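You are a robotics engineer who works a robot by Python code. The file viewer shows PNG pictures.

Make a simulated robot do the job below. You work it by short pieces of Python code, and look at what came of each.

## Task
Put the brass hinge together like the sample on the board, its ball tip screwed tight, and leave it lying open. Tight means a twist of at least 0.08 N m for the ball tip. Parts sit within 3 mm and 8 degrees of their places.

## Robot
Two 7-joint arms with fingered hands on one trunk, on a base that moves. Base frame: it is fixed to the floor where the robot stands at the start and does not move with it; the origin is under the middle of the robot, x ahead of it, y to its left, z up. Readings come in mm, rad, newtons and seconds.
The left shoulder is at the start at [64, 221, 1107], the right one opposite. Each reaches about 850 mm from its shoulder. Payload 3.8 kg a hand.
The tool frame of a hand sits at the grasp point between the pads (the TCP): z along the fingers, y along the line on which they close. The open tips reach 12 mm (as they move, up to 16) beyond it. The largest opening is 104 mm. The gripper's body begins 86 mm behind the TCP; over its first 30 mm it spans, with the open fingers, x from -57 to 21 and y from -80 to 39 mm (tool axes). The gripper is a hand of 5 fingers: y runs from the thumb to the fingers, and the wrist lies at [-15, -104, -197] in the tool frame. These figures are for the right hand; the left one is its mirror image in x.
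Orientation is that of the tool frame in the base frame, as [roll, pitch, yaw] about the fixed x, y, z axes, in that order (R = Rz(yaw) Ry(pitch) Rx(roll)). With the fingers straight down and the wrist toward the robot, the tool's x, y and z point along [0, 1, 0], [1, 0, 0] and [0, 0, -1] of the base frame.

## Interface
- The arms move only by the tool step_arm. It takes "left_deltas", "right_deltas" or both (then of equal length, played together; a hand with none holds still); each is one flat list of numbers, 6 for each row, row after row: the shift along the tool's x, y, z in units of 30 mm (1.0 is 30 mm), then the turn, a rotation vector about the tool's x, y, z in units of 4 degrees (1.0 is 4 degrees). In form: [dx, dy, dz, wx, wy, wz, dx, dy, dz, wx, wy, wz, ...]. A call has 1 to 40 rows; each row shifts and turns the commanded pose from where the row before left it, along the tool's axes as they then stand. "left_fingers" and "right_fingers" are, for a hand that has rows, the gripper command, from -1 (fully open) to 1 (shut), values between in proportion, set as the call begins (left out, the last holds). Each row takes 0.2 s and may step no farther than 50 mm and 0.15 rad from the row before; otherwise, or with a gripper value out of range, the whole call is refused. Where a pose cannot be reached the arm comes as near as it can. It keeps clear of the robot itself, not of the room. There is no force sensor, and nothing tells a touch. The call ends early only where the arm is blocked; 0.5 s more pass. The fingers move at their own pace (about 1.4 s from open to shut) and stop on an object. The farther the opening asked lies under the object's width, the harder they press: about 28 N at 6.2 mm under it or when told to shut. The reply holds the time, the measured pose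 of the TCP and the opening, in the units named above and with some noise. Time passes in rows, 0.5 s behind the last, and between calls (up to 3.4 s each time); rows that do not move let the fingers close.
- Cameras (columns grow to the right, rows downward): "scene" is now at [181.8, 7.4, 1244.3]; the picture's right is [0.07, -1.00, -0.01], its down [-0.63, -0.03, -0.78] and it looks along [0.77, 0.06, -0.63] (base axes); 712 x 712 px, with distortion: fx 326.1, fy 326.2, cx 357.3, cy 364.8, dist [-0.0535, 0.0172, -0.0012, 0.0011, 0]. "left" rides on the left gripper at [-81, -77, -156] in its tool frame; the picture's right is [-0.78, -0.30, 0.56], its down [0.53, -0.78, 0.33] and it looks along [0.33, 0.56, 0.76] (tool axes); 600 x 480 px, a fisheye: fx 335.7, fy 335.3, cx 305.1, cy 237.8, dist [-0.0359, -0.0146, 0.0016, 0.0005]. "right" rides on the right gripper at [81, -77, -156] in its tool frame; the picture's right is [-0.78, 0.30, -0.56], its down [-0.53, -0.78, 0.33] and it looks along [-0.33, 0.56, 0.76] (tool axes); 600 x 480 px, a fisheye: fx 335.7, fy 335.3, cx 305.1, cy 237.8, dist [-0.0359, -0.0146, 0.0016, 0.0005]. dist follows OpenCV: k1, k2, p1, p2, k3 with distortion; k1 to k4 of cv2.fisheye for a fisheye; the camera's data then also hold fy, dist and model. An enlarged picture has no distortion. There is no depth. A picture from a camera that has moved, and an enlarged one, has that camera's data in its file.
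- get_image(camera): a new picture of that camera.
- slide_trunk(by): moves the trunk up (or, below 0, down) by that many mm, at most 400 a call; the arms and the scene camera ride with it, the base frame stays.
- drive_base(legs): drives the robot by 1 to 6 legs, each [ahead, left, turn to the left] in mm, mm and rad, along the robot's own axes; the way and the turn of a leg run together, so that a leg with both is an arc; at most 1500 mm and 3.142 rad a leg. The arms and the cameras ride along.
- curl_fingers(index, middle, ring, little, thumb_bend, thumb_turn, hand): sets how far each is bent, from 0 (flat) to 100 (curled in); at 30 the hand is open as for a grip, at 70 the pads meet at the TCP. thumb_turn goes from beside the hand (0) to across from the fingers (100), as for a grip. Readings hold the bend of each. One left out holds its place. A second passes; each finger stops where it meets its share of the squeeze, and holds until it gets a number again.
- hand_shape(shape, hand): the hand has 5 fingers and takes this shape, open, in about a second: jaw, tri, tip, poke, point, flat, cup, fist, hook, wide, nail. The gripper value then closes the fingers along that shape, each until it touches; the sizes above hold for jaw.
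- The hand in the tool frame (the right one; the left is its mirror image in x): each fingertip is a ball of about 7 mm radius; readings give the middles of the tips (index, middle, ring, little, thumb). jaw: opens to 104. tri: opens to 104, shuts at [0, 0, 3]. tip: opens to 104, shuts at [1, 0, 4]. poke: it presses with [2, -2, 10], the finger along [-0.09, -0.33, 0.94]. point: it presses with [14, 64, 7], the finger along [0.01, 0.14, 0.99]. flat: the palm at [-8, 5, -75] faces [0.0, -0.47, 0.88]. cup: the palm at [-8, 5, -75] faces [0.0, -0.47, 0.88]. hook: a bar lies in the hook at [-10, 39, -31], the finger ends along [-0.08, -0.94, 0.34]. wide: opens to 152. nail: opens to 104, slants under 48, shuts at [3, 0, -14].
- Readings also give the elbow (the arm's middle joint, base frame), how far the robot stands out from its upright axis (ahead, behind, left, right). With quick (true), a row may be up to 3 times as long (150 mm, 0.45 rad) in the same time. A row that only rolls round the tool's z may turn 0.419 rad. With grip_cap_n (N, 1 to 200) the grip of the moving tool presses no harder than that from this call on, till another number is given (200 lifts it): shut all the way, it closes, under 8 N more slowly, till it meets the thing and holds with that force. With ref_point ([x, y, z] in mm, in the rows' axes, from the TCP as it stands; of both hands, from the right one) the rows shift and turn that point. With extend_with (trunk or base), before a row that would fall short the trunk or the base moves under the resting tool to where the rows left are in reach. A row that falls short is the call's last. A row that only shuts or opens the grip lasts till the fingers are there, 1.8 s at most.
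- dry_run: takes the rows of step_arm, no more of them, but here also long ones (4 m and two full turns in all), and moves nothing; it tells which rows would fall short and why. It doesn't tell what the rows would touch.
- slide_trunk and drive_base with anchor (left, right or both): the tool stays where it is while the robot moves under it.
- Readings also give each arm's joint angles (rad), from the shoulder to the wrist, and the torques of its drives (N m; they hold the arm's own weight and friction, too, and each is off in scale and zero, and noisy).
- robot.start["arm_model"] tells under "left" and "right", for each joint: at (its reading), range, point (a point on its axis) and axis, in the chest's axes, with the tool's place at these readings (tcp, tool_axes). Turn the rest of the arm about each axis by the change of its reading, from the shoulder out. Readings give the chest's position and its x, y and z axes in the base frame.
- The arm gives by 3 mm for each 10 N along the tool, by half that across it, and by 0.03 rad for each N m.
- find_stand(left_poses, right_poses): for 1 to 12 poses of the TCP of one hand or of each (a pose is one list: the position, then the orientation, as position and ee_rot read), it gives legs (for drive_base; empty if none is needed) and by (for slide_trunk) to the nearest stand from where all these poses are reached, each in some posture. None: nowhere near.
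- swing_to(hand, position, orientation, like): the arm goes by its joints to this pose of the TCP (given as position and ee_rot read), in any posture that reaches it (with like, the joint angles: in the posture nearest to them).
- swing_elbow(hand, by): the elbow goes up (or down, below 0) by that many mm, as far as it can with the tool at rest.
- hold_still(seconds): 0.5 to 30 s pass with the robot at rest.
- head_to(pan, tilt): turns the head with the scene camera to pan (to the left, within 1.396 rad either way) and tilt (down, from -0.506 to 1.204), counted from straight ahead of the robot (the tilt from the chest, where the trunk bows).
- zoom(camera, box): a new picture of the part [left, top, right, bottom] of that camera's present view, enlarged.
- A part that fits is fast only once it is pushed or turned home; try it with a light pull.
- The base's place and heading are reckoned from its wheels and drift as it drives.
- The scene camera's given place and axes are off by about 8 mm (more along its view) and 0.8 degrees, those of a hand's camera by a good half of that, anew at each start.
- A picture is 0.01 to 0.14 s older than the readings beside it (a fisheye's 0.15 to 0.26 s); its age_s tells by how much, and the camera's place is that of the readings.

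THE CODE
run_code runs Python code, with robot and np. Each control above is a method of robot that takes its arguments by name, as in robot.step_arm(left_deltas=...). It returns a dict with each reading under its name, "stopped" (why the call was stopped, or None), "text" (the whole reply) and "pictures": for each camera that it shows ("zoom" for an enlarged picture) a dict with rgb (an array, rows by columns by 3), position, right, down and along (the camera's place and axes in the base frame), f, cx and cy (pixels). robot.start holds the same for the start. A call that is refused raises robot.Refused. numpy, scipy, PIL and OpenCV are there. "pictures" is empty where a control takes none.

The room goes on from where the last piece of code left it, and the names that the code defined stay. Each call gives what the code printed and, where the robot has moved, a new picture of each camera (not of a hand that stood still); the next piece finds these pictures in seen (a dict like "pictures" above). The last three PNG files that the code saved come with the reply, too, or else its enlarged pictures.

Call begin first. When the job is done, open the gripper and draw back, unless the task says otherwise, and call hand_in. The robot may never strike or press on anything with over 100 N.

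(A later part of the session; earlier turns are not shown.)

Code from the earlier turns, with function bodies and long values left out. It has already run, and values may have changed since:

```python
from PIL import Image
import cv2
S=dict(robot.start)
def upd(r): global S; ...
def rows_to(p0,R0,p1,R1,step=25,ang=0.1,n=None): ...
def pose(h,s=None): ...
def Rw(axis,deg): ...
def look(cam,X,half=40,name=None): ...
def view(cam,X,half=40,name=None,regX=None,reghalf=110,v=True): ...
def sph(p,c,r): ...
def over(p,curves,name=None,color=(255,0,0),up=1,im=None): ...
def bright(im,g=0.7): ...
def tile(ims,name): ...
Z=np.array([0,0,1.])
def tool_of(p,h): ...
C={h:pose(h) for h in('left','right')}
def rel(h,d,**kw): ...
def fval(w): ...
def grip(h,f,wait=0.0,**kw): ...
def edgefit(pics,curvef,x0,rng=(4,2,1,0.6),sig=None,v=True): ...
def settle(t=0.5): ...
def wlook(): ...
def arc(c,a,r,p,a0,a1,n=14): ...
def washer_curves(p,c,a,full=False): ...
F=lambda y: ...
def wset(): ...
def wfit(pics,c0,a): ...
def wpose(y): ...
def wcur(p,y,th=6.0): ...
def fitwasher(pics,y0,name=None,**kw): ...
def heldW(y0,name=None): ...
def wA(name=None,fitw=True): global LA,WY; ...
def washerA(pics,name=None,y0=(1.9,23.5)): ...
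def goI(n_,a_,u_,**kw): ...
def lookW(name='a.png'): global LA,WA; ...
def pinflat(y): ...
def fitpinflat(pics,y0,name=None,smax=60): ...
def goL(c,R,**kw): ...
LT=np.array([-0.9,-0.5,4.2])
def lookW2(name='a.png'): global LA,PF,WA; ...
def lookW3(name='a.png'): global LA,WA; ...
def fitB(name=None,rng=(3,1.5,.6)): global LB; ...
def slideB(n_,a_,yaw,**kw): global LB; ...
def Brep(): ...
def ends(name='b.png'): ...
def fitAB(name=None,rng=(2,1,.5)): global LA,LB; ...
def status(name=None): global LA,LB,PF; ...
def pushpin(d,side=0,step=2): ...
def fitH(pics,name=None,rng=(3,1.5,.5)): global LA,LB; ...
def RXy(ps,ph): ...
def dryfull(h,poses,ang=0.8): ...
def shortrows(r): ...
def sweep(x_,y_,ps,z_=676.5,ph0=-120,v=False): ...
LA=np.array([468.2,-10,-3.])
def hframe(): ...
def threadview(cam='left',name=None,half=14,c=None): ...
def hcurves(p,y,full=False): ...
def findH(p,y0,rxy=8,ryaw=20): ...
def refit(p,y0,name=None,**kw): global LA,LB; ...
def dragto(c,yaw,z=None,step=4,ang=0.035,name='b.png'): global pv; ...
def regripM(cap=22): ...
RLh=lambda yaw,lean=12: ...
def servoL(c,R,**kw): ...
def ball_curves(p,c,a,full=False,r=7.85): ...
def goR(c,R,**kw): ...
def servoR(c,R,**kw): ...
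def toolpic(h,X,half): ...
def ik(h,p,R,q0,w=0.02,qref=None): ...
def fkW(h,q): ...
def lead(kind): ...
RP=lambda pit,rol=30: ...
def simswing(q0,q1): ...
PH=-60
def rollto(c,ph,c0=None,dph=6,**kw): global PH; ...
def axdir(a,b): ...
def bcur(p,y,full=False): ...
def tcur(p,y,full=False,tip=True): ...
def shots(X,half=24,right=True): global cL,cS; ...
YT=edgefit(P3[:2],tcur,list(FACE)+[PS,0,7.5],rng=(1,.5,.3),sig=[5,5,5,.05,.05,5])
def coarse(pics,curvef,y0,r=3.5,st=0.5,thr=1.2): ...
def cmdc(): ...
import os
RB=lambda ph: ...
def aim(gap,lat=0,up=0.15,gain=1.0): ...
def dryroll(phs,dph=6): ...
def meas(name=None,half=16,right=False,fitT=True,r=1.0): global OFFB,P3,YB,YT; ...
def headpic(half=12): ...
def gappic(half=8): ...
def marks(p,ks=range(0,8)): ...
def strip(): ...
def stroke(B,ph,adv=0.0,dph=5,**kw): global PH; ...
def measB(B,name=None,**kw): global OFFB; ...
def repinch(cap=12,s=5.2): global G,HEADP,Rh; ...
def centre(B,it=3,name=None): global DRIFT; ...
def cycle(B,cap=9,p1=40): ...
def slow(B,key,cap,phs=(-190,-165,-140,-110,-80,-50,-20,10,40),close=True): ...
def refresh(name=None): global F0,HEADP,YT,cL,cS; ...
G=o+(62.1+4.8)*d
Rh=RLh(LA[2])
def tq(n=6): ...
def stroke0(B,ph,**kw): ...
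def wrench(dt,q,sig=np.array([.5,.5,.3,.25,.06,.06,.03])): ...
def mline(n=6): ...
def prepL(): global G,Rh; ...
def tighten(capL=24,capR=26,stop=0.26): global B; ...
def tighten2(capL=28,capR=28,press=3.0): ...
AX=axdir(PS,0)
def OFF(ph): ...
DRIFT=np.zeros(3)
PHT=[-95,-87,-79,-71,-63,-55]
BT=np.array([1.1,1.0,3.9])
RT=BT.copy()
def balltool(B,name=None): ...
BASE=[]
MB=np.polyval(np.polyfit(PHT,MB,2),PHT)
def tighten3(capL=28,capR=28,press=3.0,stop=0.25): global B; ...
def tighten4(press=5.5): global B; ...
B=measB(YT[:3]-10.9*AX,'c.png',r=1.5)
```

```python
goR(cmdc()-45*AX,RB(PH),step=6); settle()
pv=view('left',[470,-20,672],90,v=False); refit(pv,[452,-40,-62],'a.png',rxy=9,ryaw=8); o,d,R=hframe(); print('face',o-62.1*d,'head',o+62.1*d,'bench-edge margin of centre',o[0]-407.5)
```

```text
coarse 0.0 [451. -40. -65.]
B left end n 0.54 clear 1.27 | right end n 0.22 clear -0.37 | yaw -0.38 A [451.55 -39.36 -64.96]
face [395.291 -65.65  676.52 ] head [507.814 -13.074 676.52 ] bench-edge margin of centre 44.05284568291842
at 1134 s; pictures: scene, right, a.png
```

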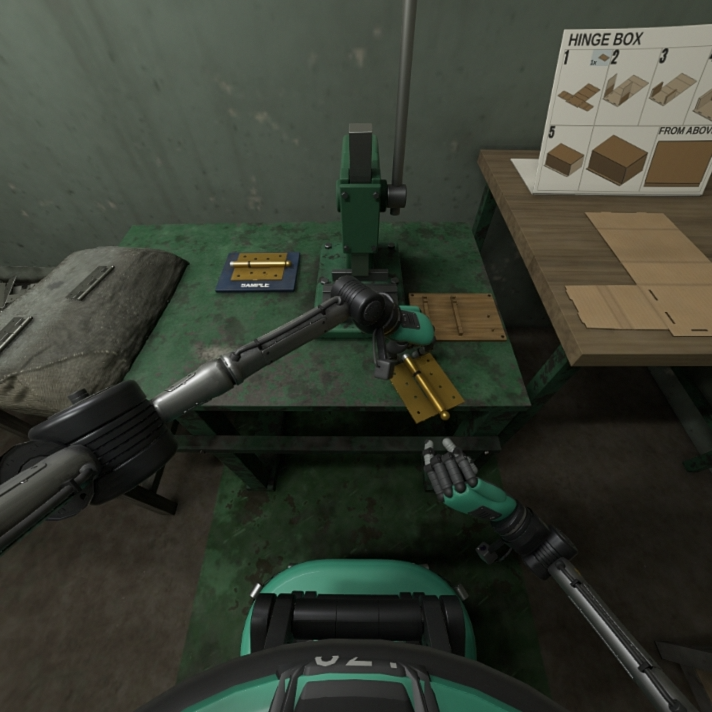

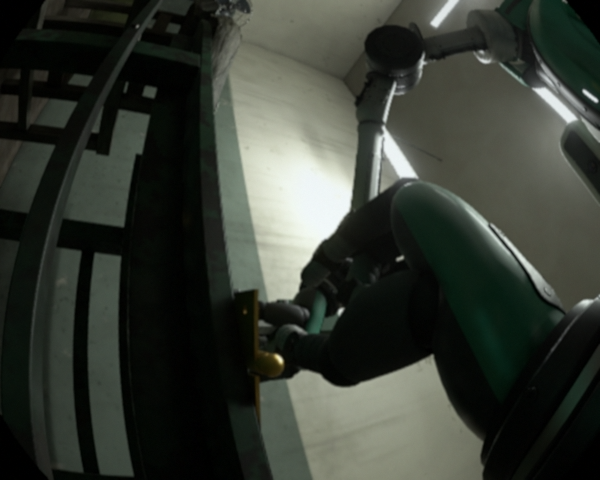

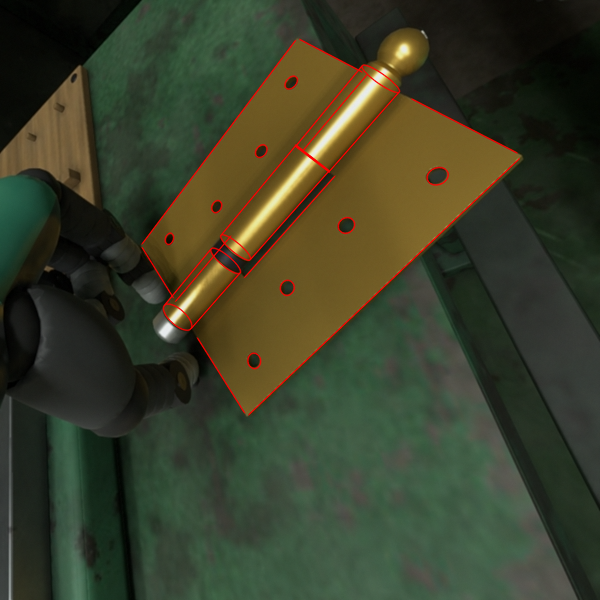

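```python
goL(G+[0,0,10],Rh,step=5); prepL(); grip('left',1,wait=0.5,grip_cap_n=12)
o,d,R=hframe(); piv=o-30*d; zG=G[2]+0.3
for yaw in np.linspace(LA[2],-74,3)[1:]:
    d1=Rw('z',yaw)@[0,1,0]; Gk=piv+97.1*d1; Gk[2]=zG; goL(Gk,RLh(yaw),step=3)
Gk=Gk-(Gk[0]-129.2*d1[0]-389)/d1[0]*d1; goL(Gk,RLh(-74),step=2.5); settle()
G=Gk; Rh=RLh(-74); goL(G+[0,0,2],Rh,fingers=fval(27)); settle(1.0)
pv=view('left',[470,-20,672],90,v=False); refit(pv,list((Gk-67.1*d1)[:2])+[-73],'a.png',rxy=5,ryaw=6); pv=refresh()
PS=LA[2]+90; AX=axdir(PS,0); LF=np.cross(Z,AX); HB=np.stack([AX,LF,Z],1); F0=YT[:3].copy(); B=measB(YT[:3]-11.0*AX,'b.png',r=1.5); print(PS,F0)
goR(B-35*AX-DRIFT,RB(PH),step=8); stroke(B-35*AX,PHT[0]-6); goR(B-10*AX-DRIFT,RB(PH),step=6); goR(B-2*AX-DRIFT,RB(PH),step=3); stroke(B,PHT[0])
BT=np.array([1.55,0.9,3.8]); centre(B,it=3,name='c.png')
```

```text
coarse 0.0 [451.553 -39.362 -64.956]
B left end n 0.54 clear 1.17 | right end n 0.25 clear -0.27 | yaw -0.35 A [451.56 -39.43 -64.94]
left servo 2 true [512.37 -11.08 684.67] off [-0.19  0.38  0.59] [0.03 0.31 0.14]
left width 8.8 [65.0, 96.0, 98.0, 99.0, 67.0, 100.0] [[-2.0, 11.5, 4.1], [9.1, -2.8, -50.5], [-0.2, -13.0, 2.6]]
coarse 0.01 [449.694 -45.162 -74.   ]
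B left end n 0.48 clear 0.07 | right end n 1.07 clear 0.83 | yaw 0.72 A [449.69 -44.87 -74.46]
coarse 0.02 [449.687 -44.866 -73.46 ]
B left end n 0.53 clear -0.00 | right end n 1.08 clear 0.91 | yaw 0.68 A [449.68 -44.84 -74.46]
ph -63 collar gap 0.83 lat 0.03 up -0.07 tilt [0.3 0.3] true-cmd [ 41.79 -27.83   0.57] w 26.5 24.2 face [ 0.09 -0.06 -0.23]
15.540244942987428 [389.947 -62.423 675.88 ]
ball in tool [-0.54  0.92  3.99] [0.18 0.05 0.06]
ball in tool [1.12 1.4  4.19] [0.02 0.01 0.04]
ball in tool [2.03 1.29 3.58] [0.01 0.   0.02]
drift [-0.07 -2.55 -1.58]
at 1157 s; pictures: scene, right, left, a.png, b.png, c.png
```

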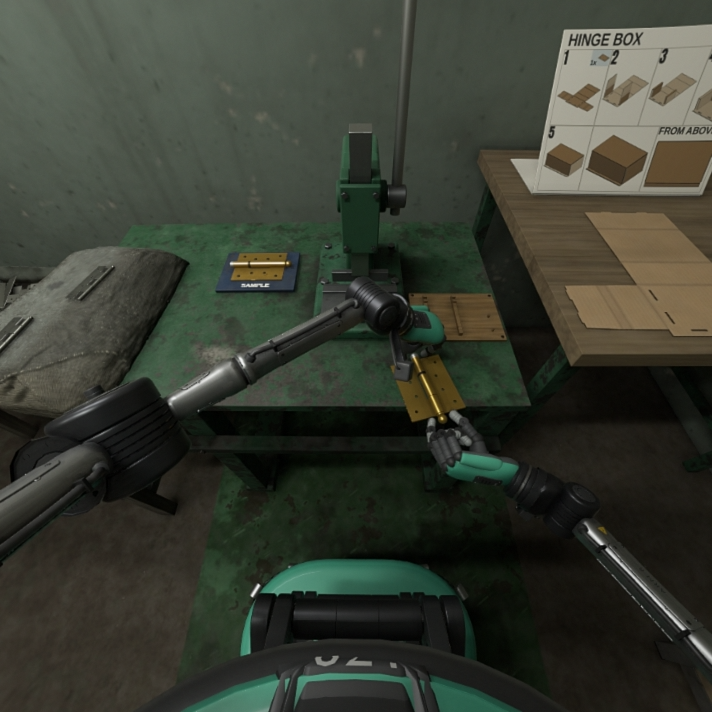

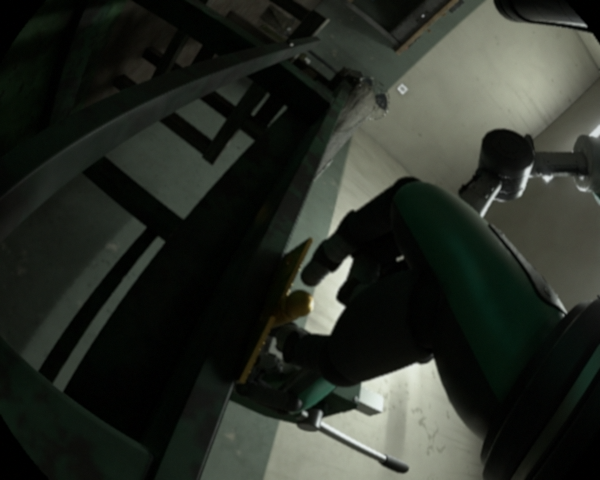

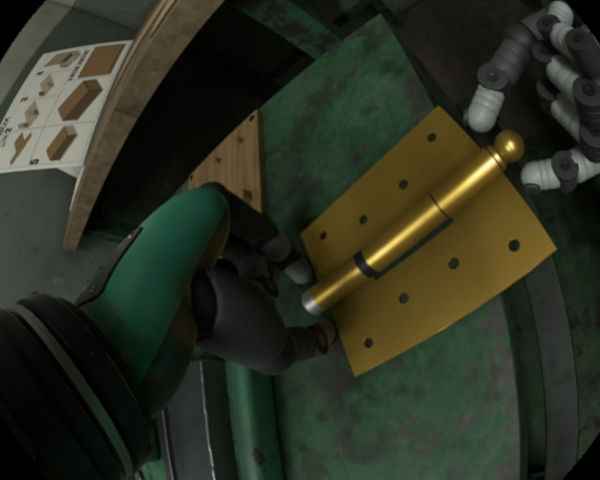

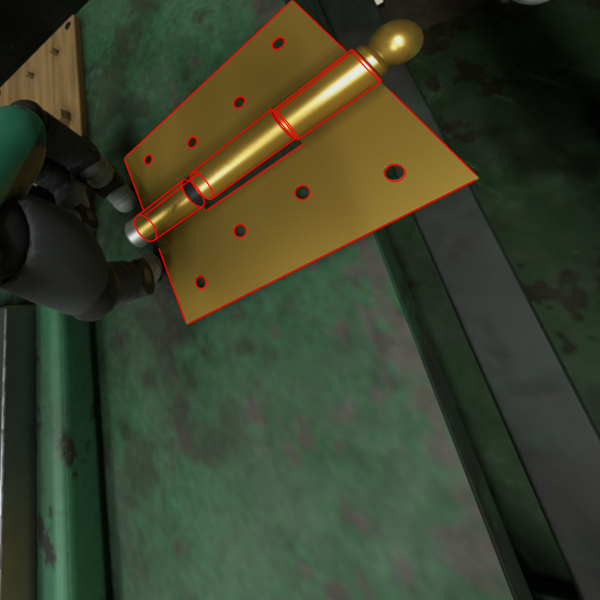

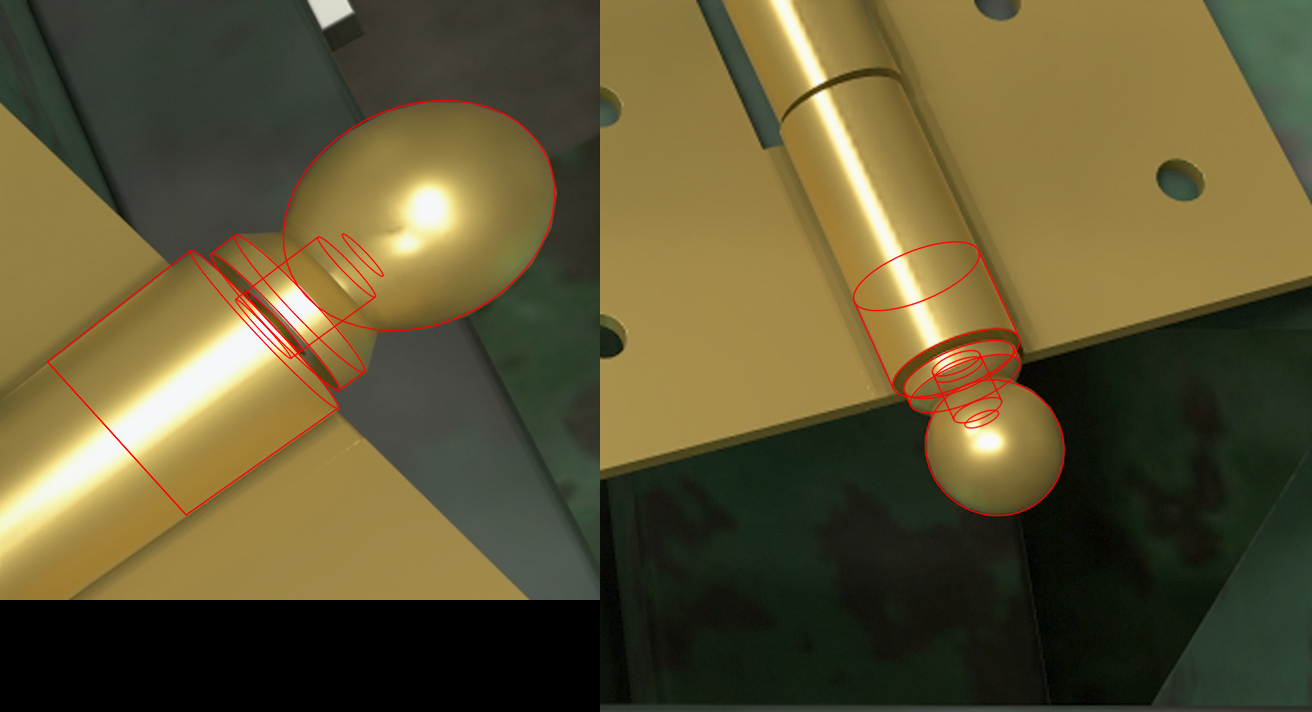

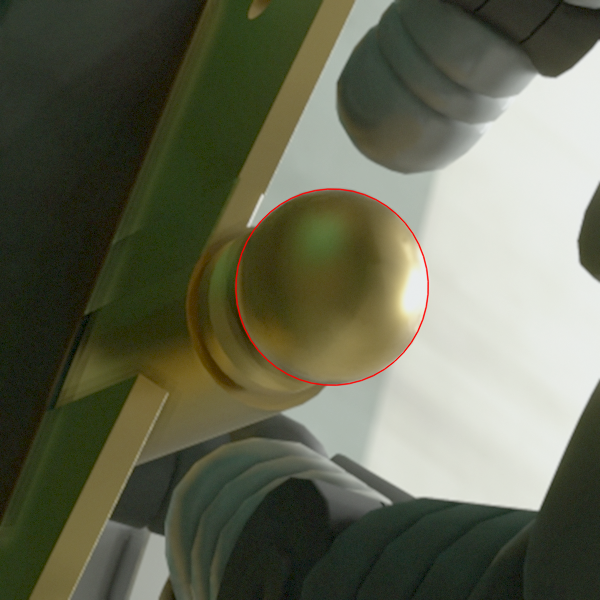

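```python
def tighten5(press=5.5):
    global B
    prepL(); grip('left',1,wait=1.0,grip_cap_n=12); goL(G-[0,0,press],Rh,step=2); grip('left',1,wait=0.5,grip_cap_n=28)
    pv=refresh(); B=measB(YT[:3]-11.0*AX,r=1.5); goR(B-OFF(PH),RB(PH)); centre(B,it=3)
    grip('right',1,wait=1.0,grip_cap_n=10); grip('right',1,wait=0.5,grip_cap_n=28); ims=[]; w0=S['right_width']
    for i,ph in enumerate(PHT):
        if i: stroke(B,ph,dph=8)
        m0=mline(1)[0]; settle(); m,t,q=mline(2); w,s=wrench(t-BASE[1][i][2],q); Lz=pose('left')[0][2]
        print(ph,'twist first %.3f settled %.3f'%(m0-MB[i],m-MB[i]),'F',np.round(w[:3],1),'w',S['right_width'],S['left_width'],'Lz',np.round(Lz,1))
        ims.append(cv2.resize(strip(),(300,600)))
        if m-MB[i]>0.2 or S['right_width']<6.6 or Lz>683: break
    t=toolpic('right',RT+[0,0,3],18); over(t,ball_curves(t,RT,Z,True,7.93),'b.png',im=bright(t['rgb'],.5))
    grip('right',fval(27),wait=0.5); print('released %.3f'%(mline(4)[0]-MB[i]))
    goL(G+[0,0,2],Rh,fingers=fval(27)); settle(1.2); tile(ims,'a.png')
tighten5()
```

```text
coarse 0.01 [449.677 -44.835 -73.46 ]
B left end n 0.52 clear 0.02 | right end n 1.04 clear 0.89 | yaw 0.64 A [449.69 -44.81 -74.42]
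left servo 2 true [514.72 -27.19 683.98] off [ 0.25  0.08 -0.14] [ 0.08 -0.04 -0.04]
left width 8.8 [65.0, 97.0, 99.0, 100.0, 65.0, 100.0] [[-0.9, 10.4, 4.5], [8.1, -4.1, -52.4], [0.2, -13.8, 3.3]]
OFF left [ 1.7  2.4 -5. ] [0.3 0.2 0.2]
[]
left width 7.3 [66.0, 100.0, 100.0, 100.0, 65.0, 100.0] [[-1.1, 10.6, 4.0], [7.9, -2.9, -57.9], [0.4, -13.0, 3.2]]
coarse 0.02 [449.693 -44.809 -74.424]
B left end n 0.43 clear 0.11 | right end n 0.99 clear 0.79 | yaw 0.68 A [449.65 -45.03 -74.57]
ph -95 collar gap 0.84 lat 0.12 up -0.17 tilt [0.1 0.4] true-cmd [-0.18 -2.3  -1.6 ] w 26.5 7.3 face [-0.01  0.05 -0.13]
ball in tool [1.55 0.13 3.56] [0.02 0.01 0.01]
ball in tool [1.61 1.28 3.18] [0.02 0.01 0.06]
ball in tool [1.69 1.12 3.55] [0.01 0.02 0.01]
drift [ 0.65 -2.07 -1.6 ]
right width 10.2 [65.0, 100.0, 100.0, 100.0, 68.0, 100.0] [[1.1, 13.2, 3.8], [-7.4, -3.3, -58.5], [0.0, -11.6, 2.9]]
right width 8.5 [66.0, 100.0, 100.0, 100.0, 68.0, 100.0] [[1.3, 12.3, 4.6], [-7.9, -2.9, -58.5], [-1.6, -10.5, 3.0]]
-95 twist first 0.017 settled 0.045 F [-2.8  0.3 -2.1] w 8.4 7.3 Lz 681.2
-87 twist first 0.061 settled 0.087 F [-2.3 -0.7  0.4] w 8.4 7.2 Lz 681.3
-79 twist first 0.134 settled 0.076 F [-1.4 -0.3  0.6] w 8.3 7.2 Lz 681.3
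-71 twist first 0.093 settled 0.087 F [-2.1 -0.7  0.6] w 8.3 7.1 Lz 681.9
-63 twist first 0.132 settled 0.118 F [-0.3  1.  -4.8] w 8.3 6.9 Lz 682.0
-55 twist first 0.043 settled 0.011 F [-0.3 -0.7 -0. ] w 0.0 5.5 Lz 681.4
right width 28.8 [58.0, 93.0, 95.0, 96.0, 59.0, 100.0] [[-0.5, 20.7, 4.5], [-7.5, -3.7, -47.2], [-1.3, -22.1, 3.1]]
released -0.019
at 1188 s; pictures: scene, right, b.png, a.png
```

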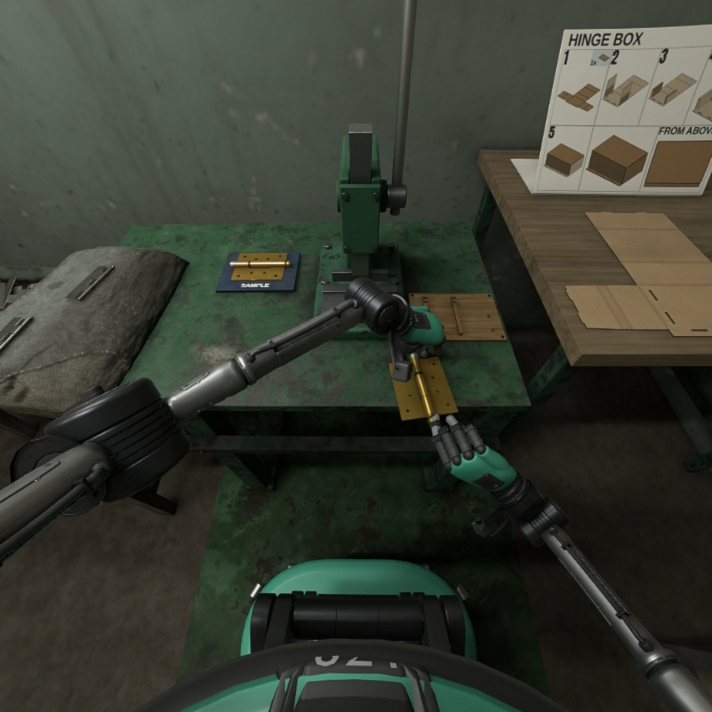

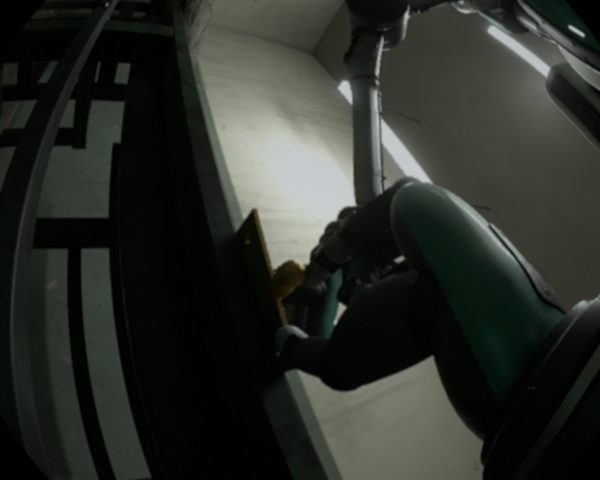

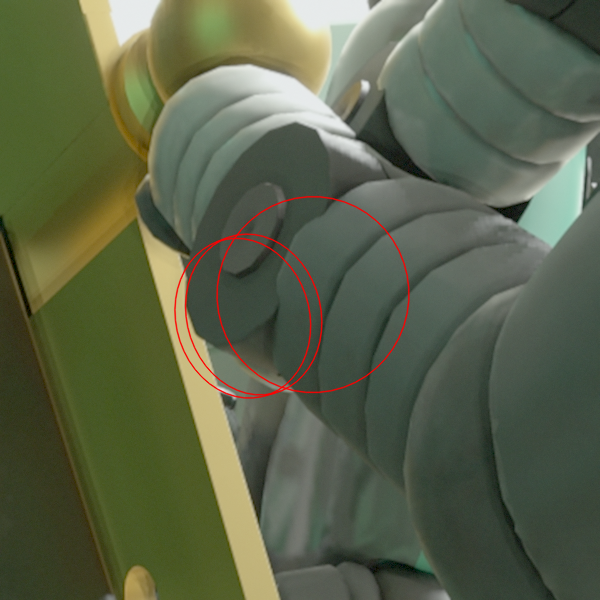

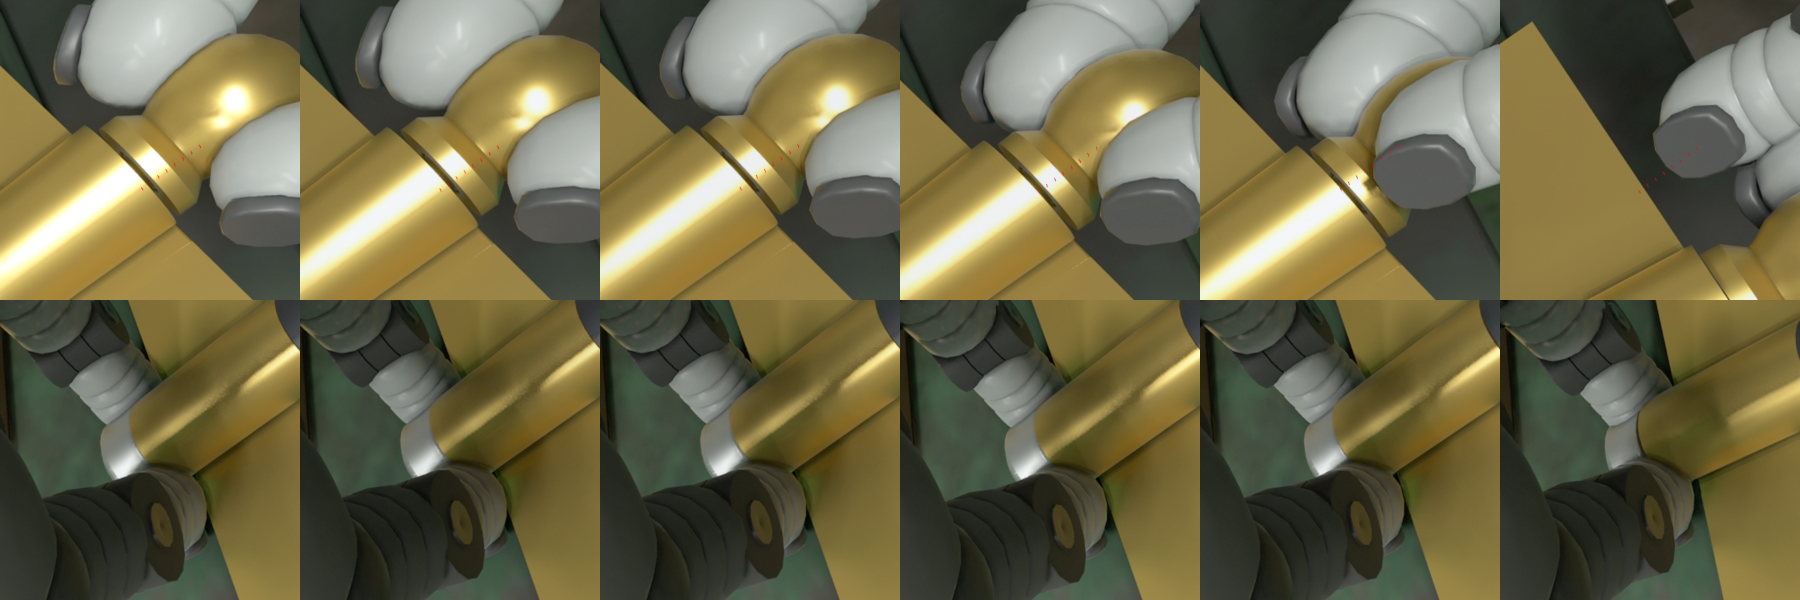

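```python
goR(cmdc()-45*AX,RB(PH),step=6); settle()
pv=view('left',[470,-30,672],100,v=False); refit(pv,[448,-38,-81],'a.png',rxy=8,ryaw=8); o,d,R=hframe(); print('face',o-62.1*d,'head',o+62.1*d)
```

```text
coarse 0.01 [447. -35. -81.]
B left end n 0.25 clear 0.09 | right end n 0.78 clear 0.82 | yaw 0.65 A [445.92 -35.68 -81.67]
face [384.472 -44.681 676.511] head [507.361 -26.682 676.511]
at 1191 s; pictures: scene, right, a.png
```

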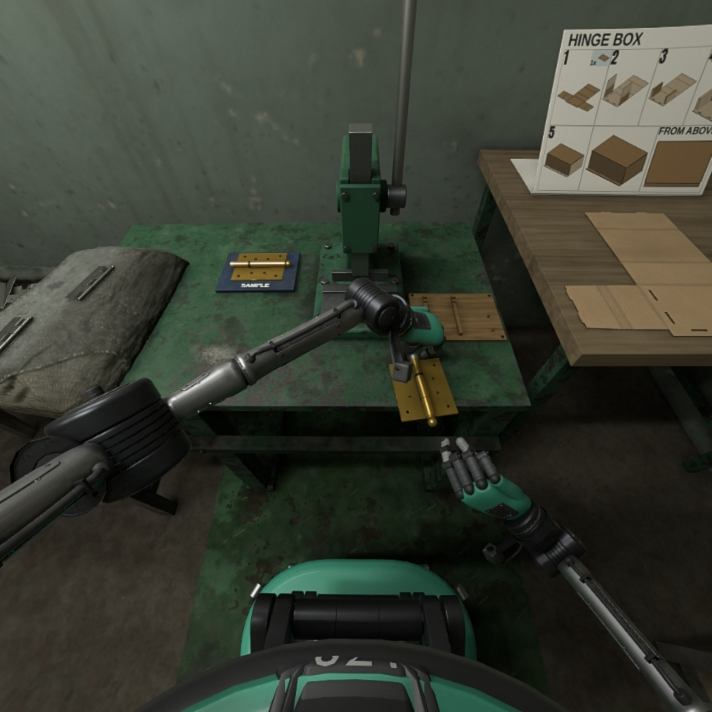

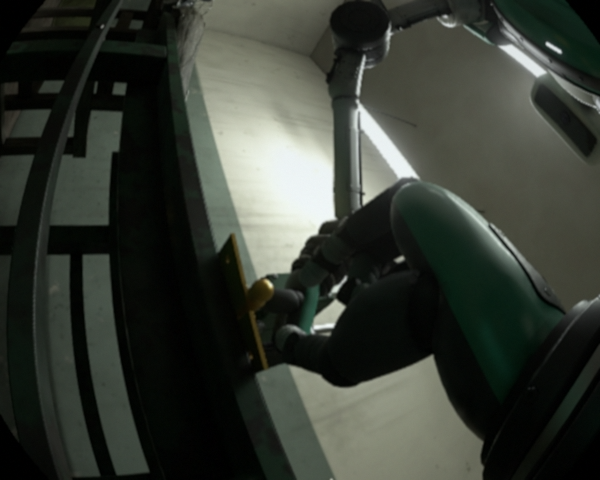

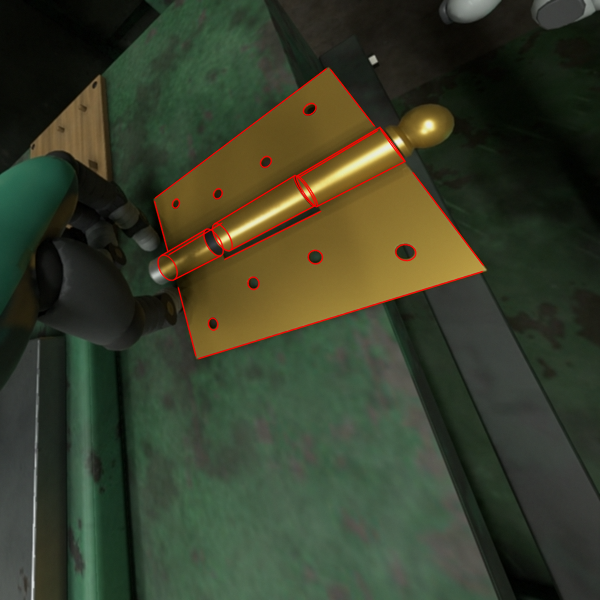

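```python
goL(G+[0,0,10],Rh,step=5); prepL(); grip('left',1,wait=0.5,grip_cap_n=12)
o,d,R=hframe(); piv=o-30*d; zG=G[2]+0.3
for yaw in np.linspace(LA[2],-74,3)[1:]:
    d1=Rw('z',yaw)@[0,1,0]; Gk=piv+97.1*d1; Gk[2]=zG; goL(Gk,RLh(yaw),step=3)
Gk=Gk-(Gk[0]-129.2*d1[0]-392)/d1[0]*d1; goL(Gk,RLh(-74),step=2.5); settle()
G=Gk; Rh=RLh(-74); goL(G+[0,0,2],Rh,fingers=fval(27)); settle(1.0)
pv=view('left',[470,-20,672],90,v=False); refit(pv,list((Gk-67.1*d1)[:2])+[-75],None,rxy=5,ryaw=6); pv=refresh('c.png')
PS=LA[2]+90; AX=axdir(PS,0); LF=np.cross(Z,AX); HB=np.stack([AX,LF,Z],1); F0=YT[:3].copy(); B=measB(YT[:3]-10.8*AX,r=1.5); print(PS,F0)
goR(B-35*AX-DRIFT,RB(PH),step=8); stroke(B-35*AX,PHT[0]-6); goR(B-10*AX-DRIFT,RB(PH),step=6); goR(B-2*AX-DRIFT,RB(PH),step=3); stroke(B,PHT[0])
BT=np.array([1.2,0.9,3.95]); centre(B,it=2)
prepL(); grip('left',1,wait=1.0,grip_cap_n=12); goL(G-[0,0,4.5],Rh,step=2); grip('left',1,wait=0.5,grip_cap_n=28)
pv=refresh(); B=measB(YT[:3]-11.0*AX,r=1.5); goR(B-OFF(PH),RB(PH))
for k in range(6):
    settle(); bt,tR=balltool(B); e=bt-BT
    if abs(e[0])<0.22 and abs(e[2])<0.45 and abs(e[1])<0.8: break
    DRIFT=DRIFT-0.7*tR@e; goR(B-OFF(PH),RB(PH))
grip('right',1,wait=1.0,grip_cap_n=10); grip('right',1,wait=0.5,grip_cap_n=28); ims=[]; w0=S['right_width']
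for i,ph in enumerate(PHT[:5]):
    if i: stroke(B,ph,dph=8)
    m0=mline(1)[0]; settle(); m,t,q=mline(2); w,s=wrench(t-BASE[1][i][2],q); Lz=pose('left')[0][2]
    print(ph,'twist first %.3f settled %.3f'%(m0-MB[i],m-MB[i]),'F',np.round(w[:3],1),'w',S['right_width'],S['left_width'],'Lz',np.round(Lz,1))
    ims.append(cv2.resize(strip(),(300,600)))
    if m-MB[i]>0.17 or S['right_width']<7 or Lz>683 or abs(w[2])>3: break
t=toolpic('right',RT+[0,0,3],18); over(t,ball_curves(t,RT,Z,True,7.93),'b.png',im=bright(t['rgb'],.5))
grip('right',fval(27),wait=0.5); print('released %.3f'%(mline(4)[0]-MB[i]))
goL(G+[0,0,2],Rh,fingers=fval(27)); settle(1.2); ims.append(cv2.resize(strip(),(300,600))); tile(ims,'a.png')
```

```text
coarse 0.04 [445.916 -35.681 -80.668]
B left end n 0.05 clear 0.07 | right end n 0.60 clear 0.84 | yaw 0.68 A [445.97 -35.66 -81.67]
left servo 2 true [512.14 -26.09 684.24] off [-0.29  0.35  0.12] [ 0.15 -0.1   0.22]
left width 7.7 [66.0, 94.0, 96.0, 98.0, 66.0, 100.0] [[-1.0, 10.6, 3.9], [8.8, -2.8, -49.2], [-0.9, -14.3, 3.2]]
coarse 0.0 [449.694 -29.851 -73.   ]
B left end n 0.51 clear 1.08 | right end n -0.12 clear -0.17 | yaw -0.78 A [449.93 -30.06 -73.26]
coarse 0.0 [449.934 -30.056 -73.265]
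B left end n 0.51 clear 1.10 | right end n -0.11 clear -0.19 | yaw -0.76 A [449.94 -30.07 -73.28]
ph -55 collar gap 0.00 lat 0.36 up -0.01 tilt [0.6 0.9] true-cmd [50.92  9.7  -1.48] w 24.9 26.6 face [-0.    0.07 -0.04]
16.721442868818457 [390.562 -48.892 675.851]
ball in tool [1.74 1.59 3.25] [0.02 0.03 0.05]
ball in tool [1.35 1.22 3.68] [0.15 0.02 0.08]
drift [ 1.34 -2.7  -1.02]
coarse 0.0 [449.936 -30.074 -73.279]
B left end n 0.51 clear 1.06 | right end n -0.07 clear -0.16 | yaw -0.70 A [449.91 -30.07 -73.32]
left servo 2 true [514.49 -11.41 684.17] off [ 0.16 -0.12  0.08] [-0.17 -0.25  0.23]
left width 12.8 [66.0, 100.0, 100.0, 100.0, 65.0, 100.0] [[-1.0, 10.9, 4.2], [8.0, -2.8, -58.1], [0.4, -13.8, 2.0]]
left width 9.8 [67.0, 100.0, 100.0, 100.0, 65.0, 100.0] [[-0.8, 10.3, 4.8], [8.4, -2.8, -58.9], [-0.5, -12.6, 2.2]]
coarse 0.0 [449.905 -30.065 -73.322]
B left end n 0.33 clear 1.09 | right end n -0.08 clear -0.19 | yaw -0.50 A [449.87 -30.05 -73.47]
ph -95 collar gap 0.02 lat 0.48 up 0.08 tilt [0.1 0.8] true-cmd [ 1.35 -2.47 -1.05] w 24.9 9.8 face [ 0.02  0.08 -0.18]
ball in tool [1.49 1.35 4.13] [0.03 0.01 0.03]
ball in tool [1.6  1.32 4.03] [0.02 0.01 0.02]
ball in tool [0.67 1.17 3.85] [0.08 0.01 0.04]
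ball in tool [ 1.   -0.06  3.72] [0.01 0.01 0.03]
ball in tool [1.28 0.43 3.88] [0.03 0.03 0.09]
right width 10.2 [65.0, 100.0, 100.0, 100.0, 65.0, 100.0] [[0.7, 12.2, 3.8], [-7.9, -1.5, -58.8], [-0.3, -12.6, 2.6]]
right width 7.9 [67.0, 100.0, 100.0, 100.0, 66.0, 100.0] [[0.9, 9.7, 4.2], [-7.7, -2.0, -58.4], [-0.3, -12.6, 2.6]]
-95 twist first 0.016 settled 0.030 F [-1.4 -1.1  0.6] w 7.9 9.8 Lz 680.2
-87 twist first -0.002 settled 0.054 F [-1.  -0.6  0.8] w 7.1 9.7 Lz 680.3
-79 twist first 0.114 settled 0.096 F [-0.8  0.2 -2.4] w 7.1 9.1 Lz 680.3
-71 twist first 0.129 settled 0.148 F [-1.5 -0.5 -3.4] w 7.0 9.1 Lz 680.3
right width 28.5 [58.0, 93.0, 95.0, 96.0, 58.0, 100.0] [[0.3, 20.7, 4.6], [-9.0, -4.3, -46.7], [0.2, -21.1, 3.6]]
released 0.006
at 1244 s; pictures: scene, right, left, c.png, b.png, a.png
```

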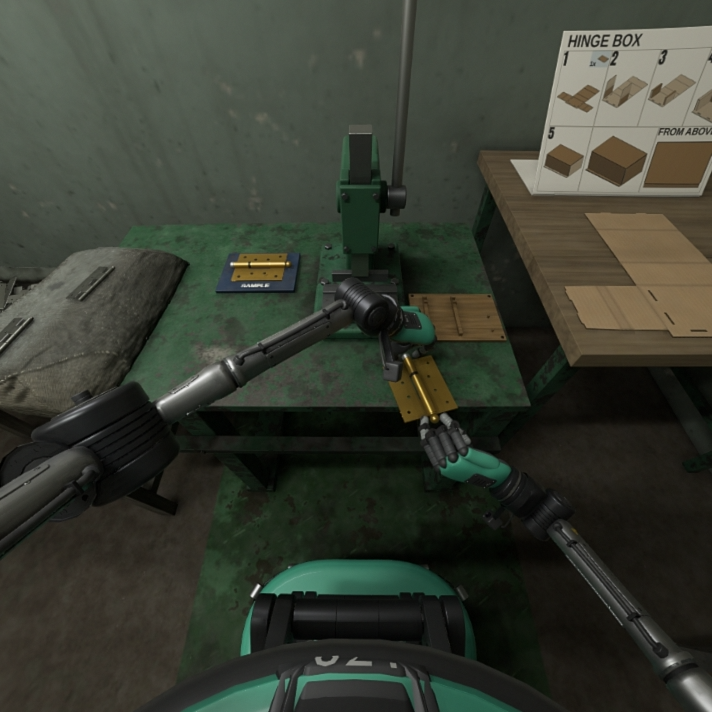

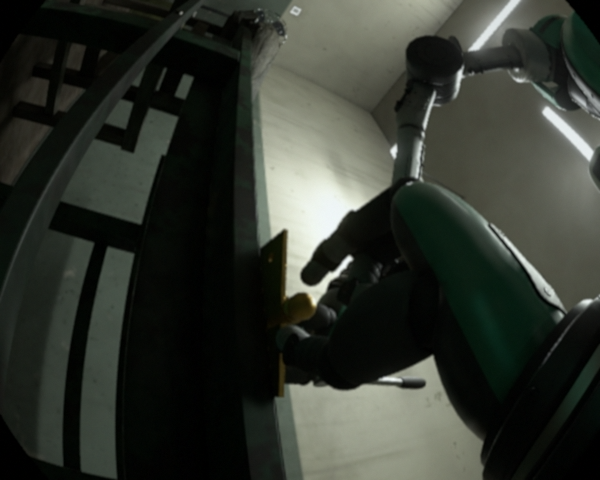

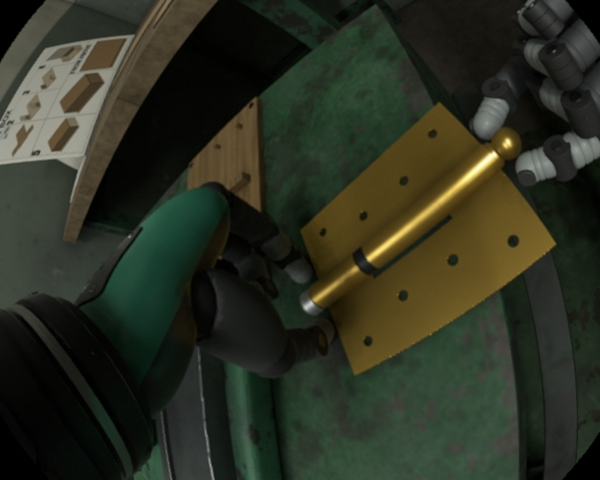

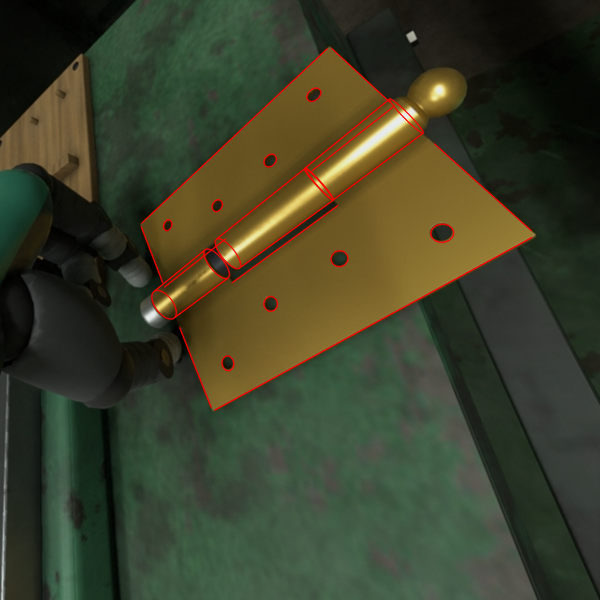

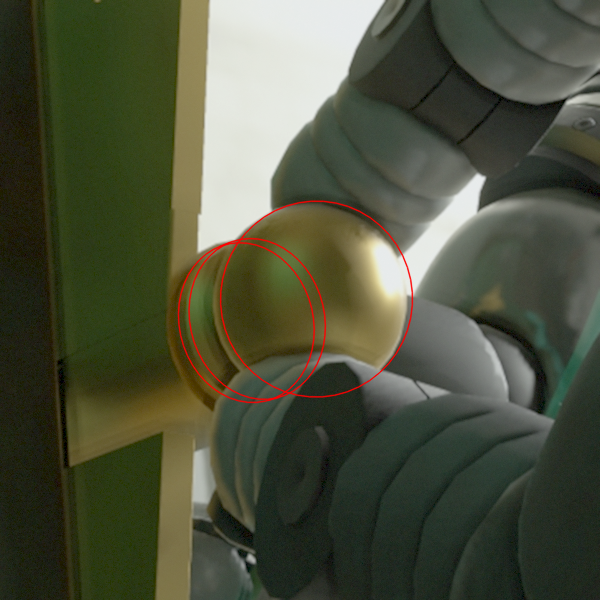

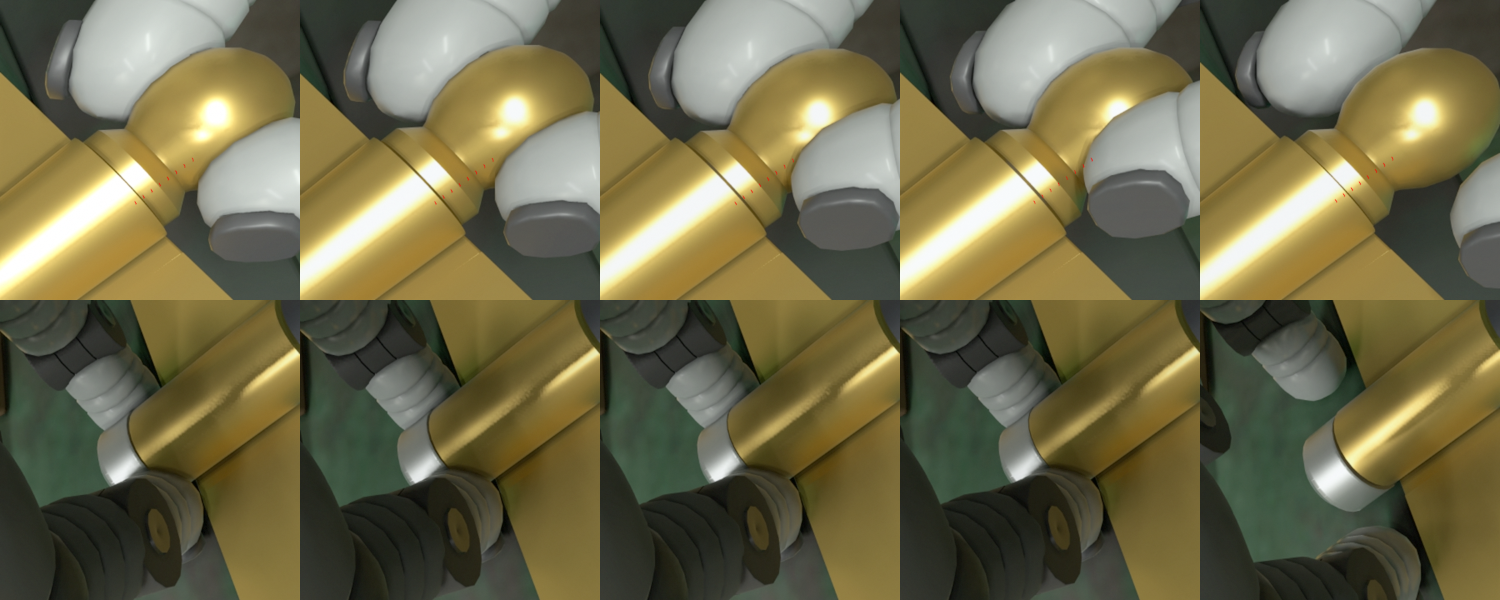

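```python
goR(cmdc()-45*AX,RB(PH),step=8); goR((325,-130,740),RB(PH),step=15)
prepL(); grip('left',1,wait=0.5,grip_cap_n=12)
o,d,R=hframe(); piv=(o-30*d)[:2]; zG=G[2]+0.8; g=G[:2].copy(); way=[np.array(w,float) for w in[(513,35),(505,85),(492,135)]]
def tow(w):
    global piv,g,G,Rh,pv
    n=int(np.linalg.norm(w-g)/4)+1; rows=[]; pa,Ra=C['left']; g0=g.copy()
    for i in range(1,n+1):
        g=g0+(w-g0)*i/n; d1=(g-piv)/np.linalg.norm(g-piv); piv=g-97*d1; yaw=np.degrees(np.arctan2(d1[1],d1[0]))-90
        Rb=RLh(yaw); pb=np.r_[g,zG]-Rb@LT; rows+=rows_to(pa,Ra,pb,Rb,n=1); pa,Ra=pb,Rb
    print(robot.dry_run(left_deltas=rows)['text'].split('\n')[0])
    upd(robot.step_arm(left_deltas=rows)); C['left']=(pa,Ra); G=np.r_[g,zG]; Rh=Ra; settle()
    c=piv+30*d1; pv=view('left',[c[0]+10,c[1]+10,672],100,v=False); refit(pv,[c[0],c[1],yaw],'a.png',rxy=8,ryaw=10)
    o,d,R=hframe(); piv=(o-30*d)[:2]; print('yaw hand',round(yaw,1),'w',S['left_width'])
tow(way[0]); os.rename('a.png','b.png'); tow(way[1])
```

```text
coarse 0.0 [449.874 -31.047 -73.469]
B left end n 0.47 clear 1.13 | right end n 0.28 clear -0.23 | yaw -0.23 A [449.95 -30.3  -73.45]
left servo 2 true [515.   -11.08 684.06] off [ 0.58  0.58 -0.03] [ 0.22  0.16 -0.14]
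left width 12.0 [67.0, 100.0, 100.0, 100.0, 64.0, 100.0] [[-1.1, 9.6, 4.0], [7.3, -2.8, -56.2], [-0.8, -14.4, 2.5]]
every row is in reach
coarse 0.0 [458.98   -8.427 -51.596]
B left end n 0.61 clear 1.01 | right end n 0.02 clear -0.10 | yaw -0.73 A [459.21  -7.65 -50.87]
yaw hand -49.6 w 11.6
every row is in reach
coarse 0.0 [469.194  25.581 -30.317]
B left end n 0.47 clear 1.12 | right end n -0.26 clear -0.22 | yaw -0.89 A [469.45  25.32 -30.23]
yaw hand -29.3 w 11.6
at 1260 s; pictures: scene, right, left, b.png, a.png
```

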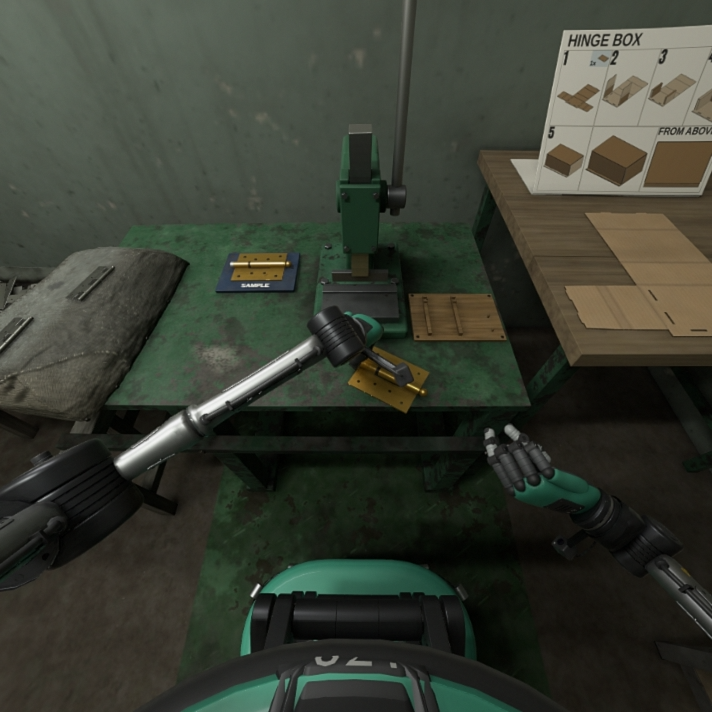

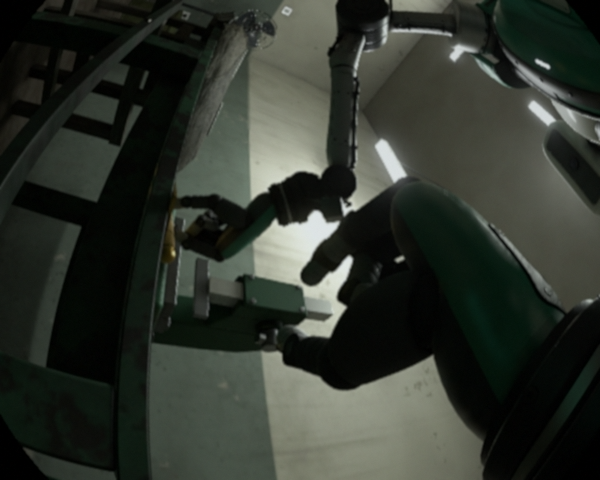

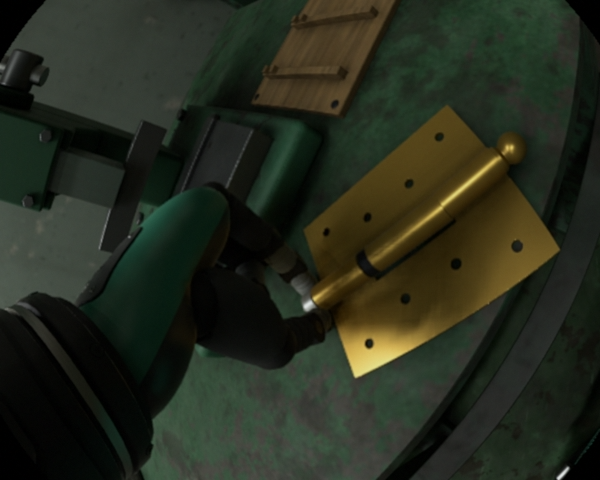

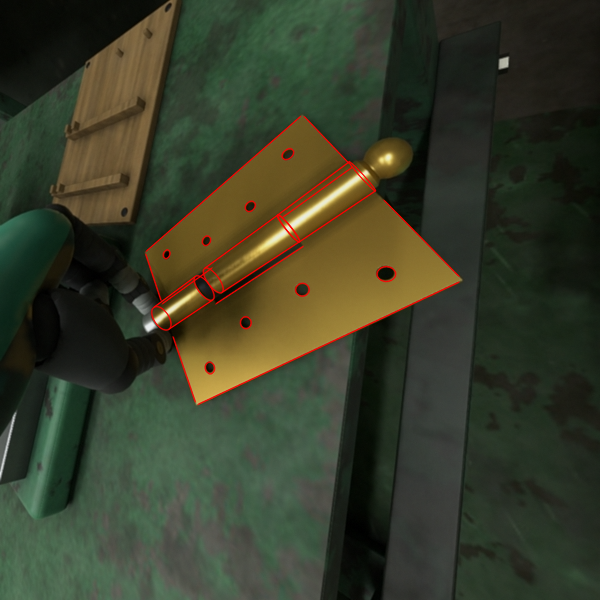

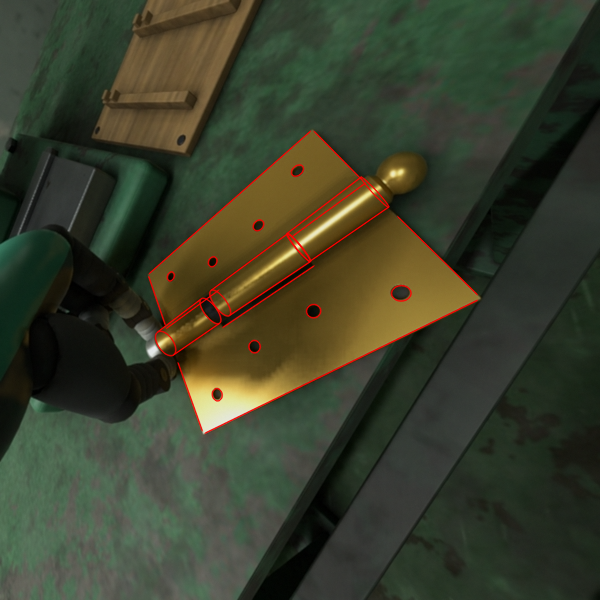

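```python
tow(np.array([496,135.])); tow(np.array([486,160.]))
o,d,R=hframe(); goL(G-0.6*d,Rh); settle()
goL(G+[0,0,1.5],Rh,fingers=fval(28)); settle(1.2); rel('left',[0,0,40],step=8); rel('left',[-15,60,50],step=15); settle()
pv=view('left',o,100,v=False); refit(pv,LA,None,rxy=4,ryaw=4); o,d,R=hframe()
cor=np.array([o+R@[a,b,0] for a in(-51.6,51.6) for b in(-62.1,62.1)]); print(np.round(cor,1))
rel('left',[-40,120,20],step=20); settle()
p1=view('scene',o,95,regX=[500,40,668],reghalf=200); p2=look('scene',[765,335,680],95)
tile([bright(p1['rgb'],.8),bright(p2['rgb'],.8)],'c.png'); Image.fromarray(bright(pv['rgb'],.8)).save('b.png')
```

```text
every row is in reach
coarse 0.0 [476.785  67.249 -15.889]
B left end n 0.47 clear 1.19 | right end n -0.41 clear -0.28 | yaw -1.08 A [476.76  68.06 -14.82]
yaw hand -14.9 w 11.6
every row is in reach
coarse 0.0 [475.636  88.524  -9.171]
B left end n 0.43 clear 1.06 | right end n -0.45 clear -0.15 | yaw -1.07 A [475.31  88.55  -8.23]
yaw hand -7.2 w 11.6
coarse 0.0 [475.311  89.547  -8.232]
B left end n 0.29 clear 1.13 | right end n -0.53 clear -0.23 | yaw -1.01 A [475.04  89.73  -7.65]
[[415.6  35.1 676.3]
 [432.2 158.1 676.3]
 [517.9  21.3 676.3]
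 [534.5 144.4 676.3]]
reg scene 312 shift [ 0.53 -1.01] c [ 1.68 -0.44  0.51 -0.   -0.05 -0.02] res 0.058
at 1274 s; pictures: scene, left, a.png, c.png, b.png
```

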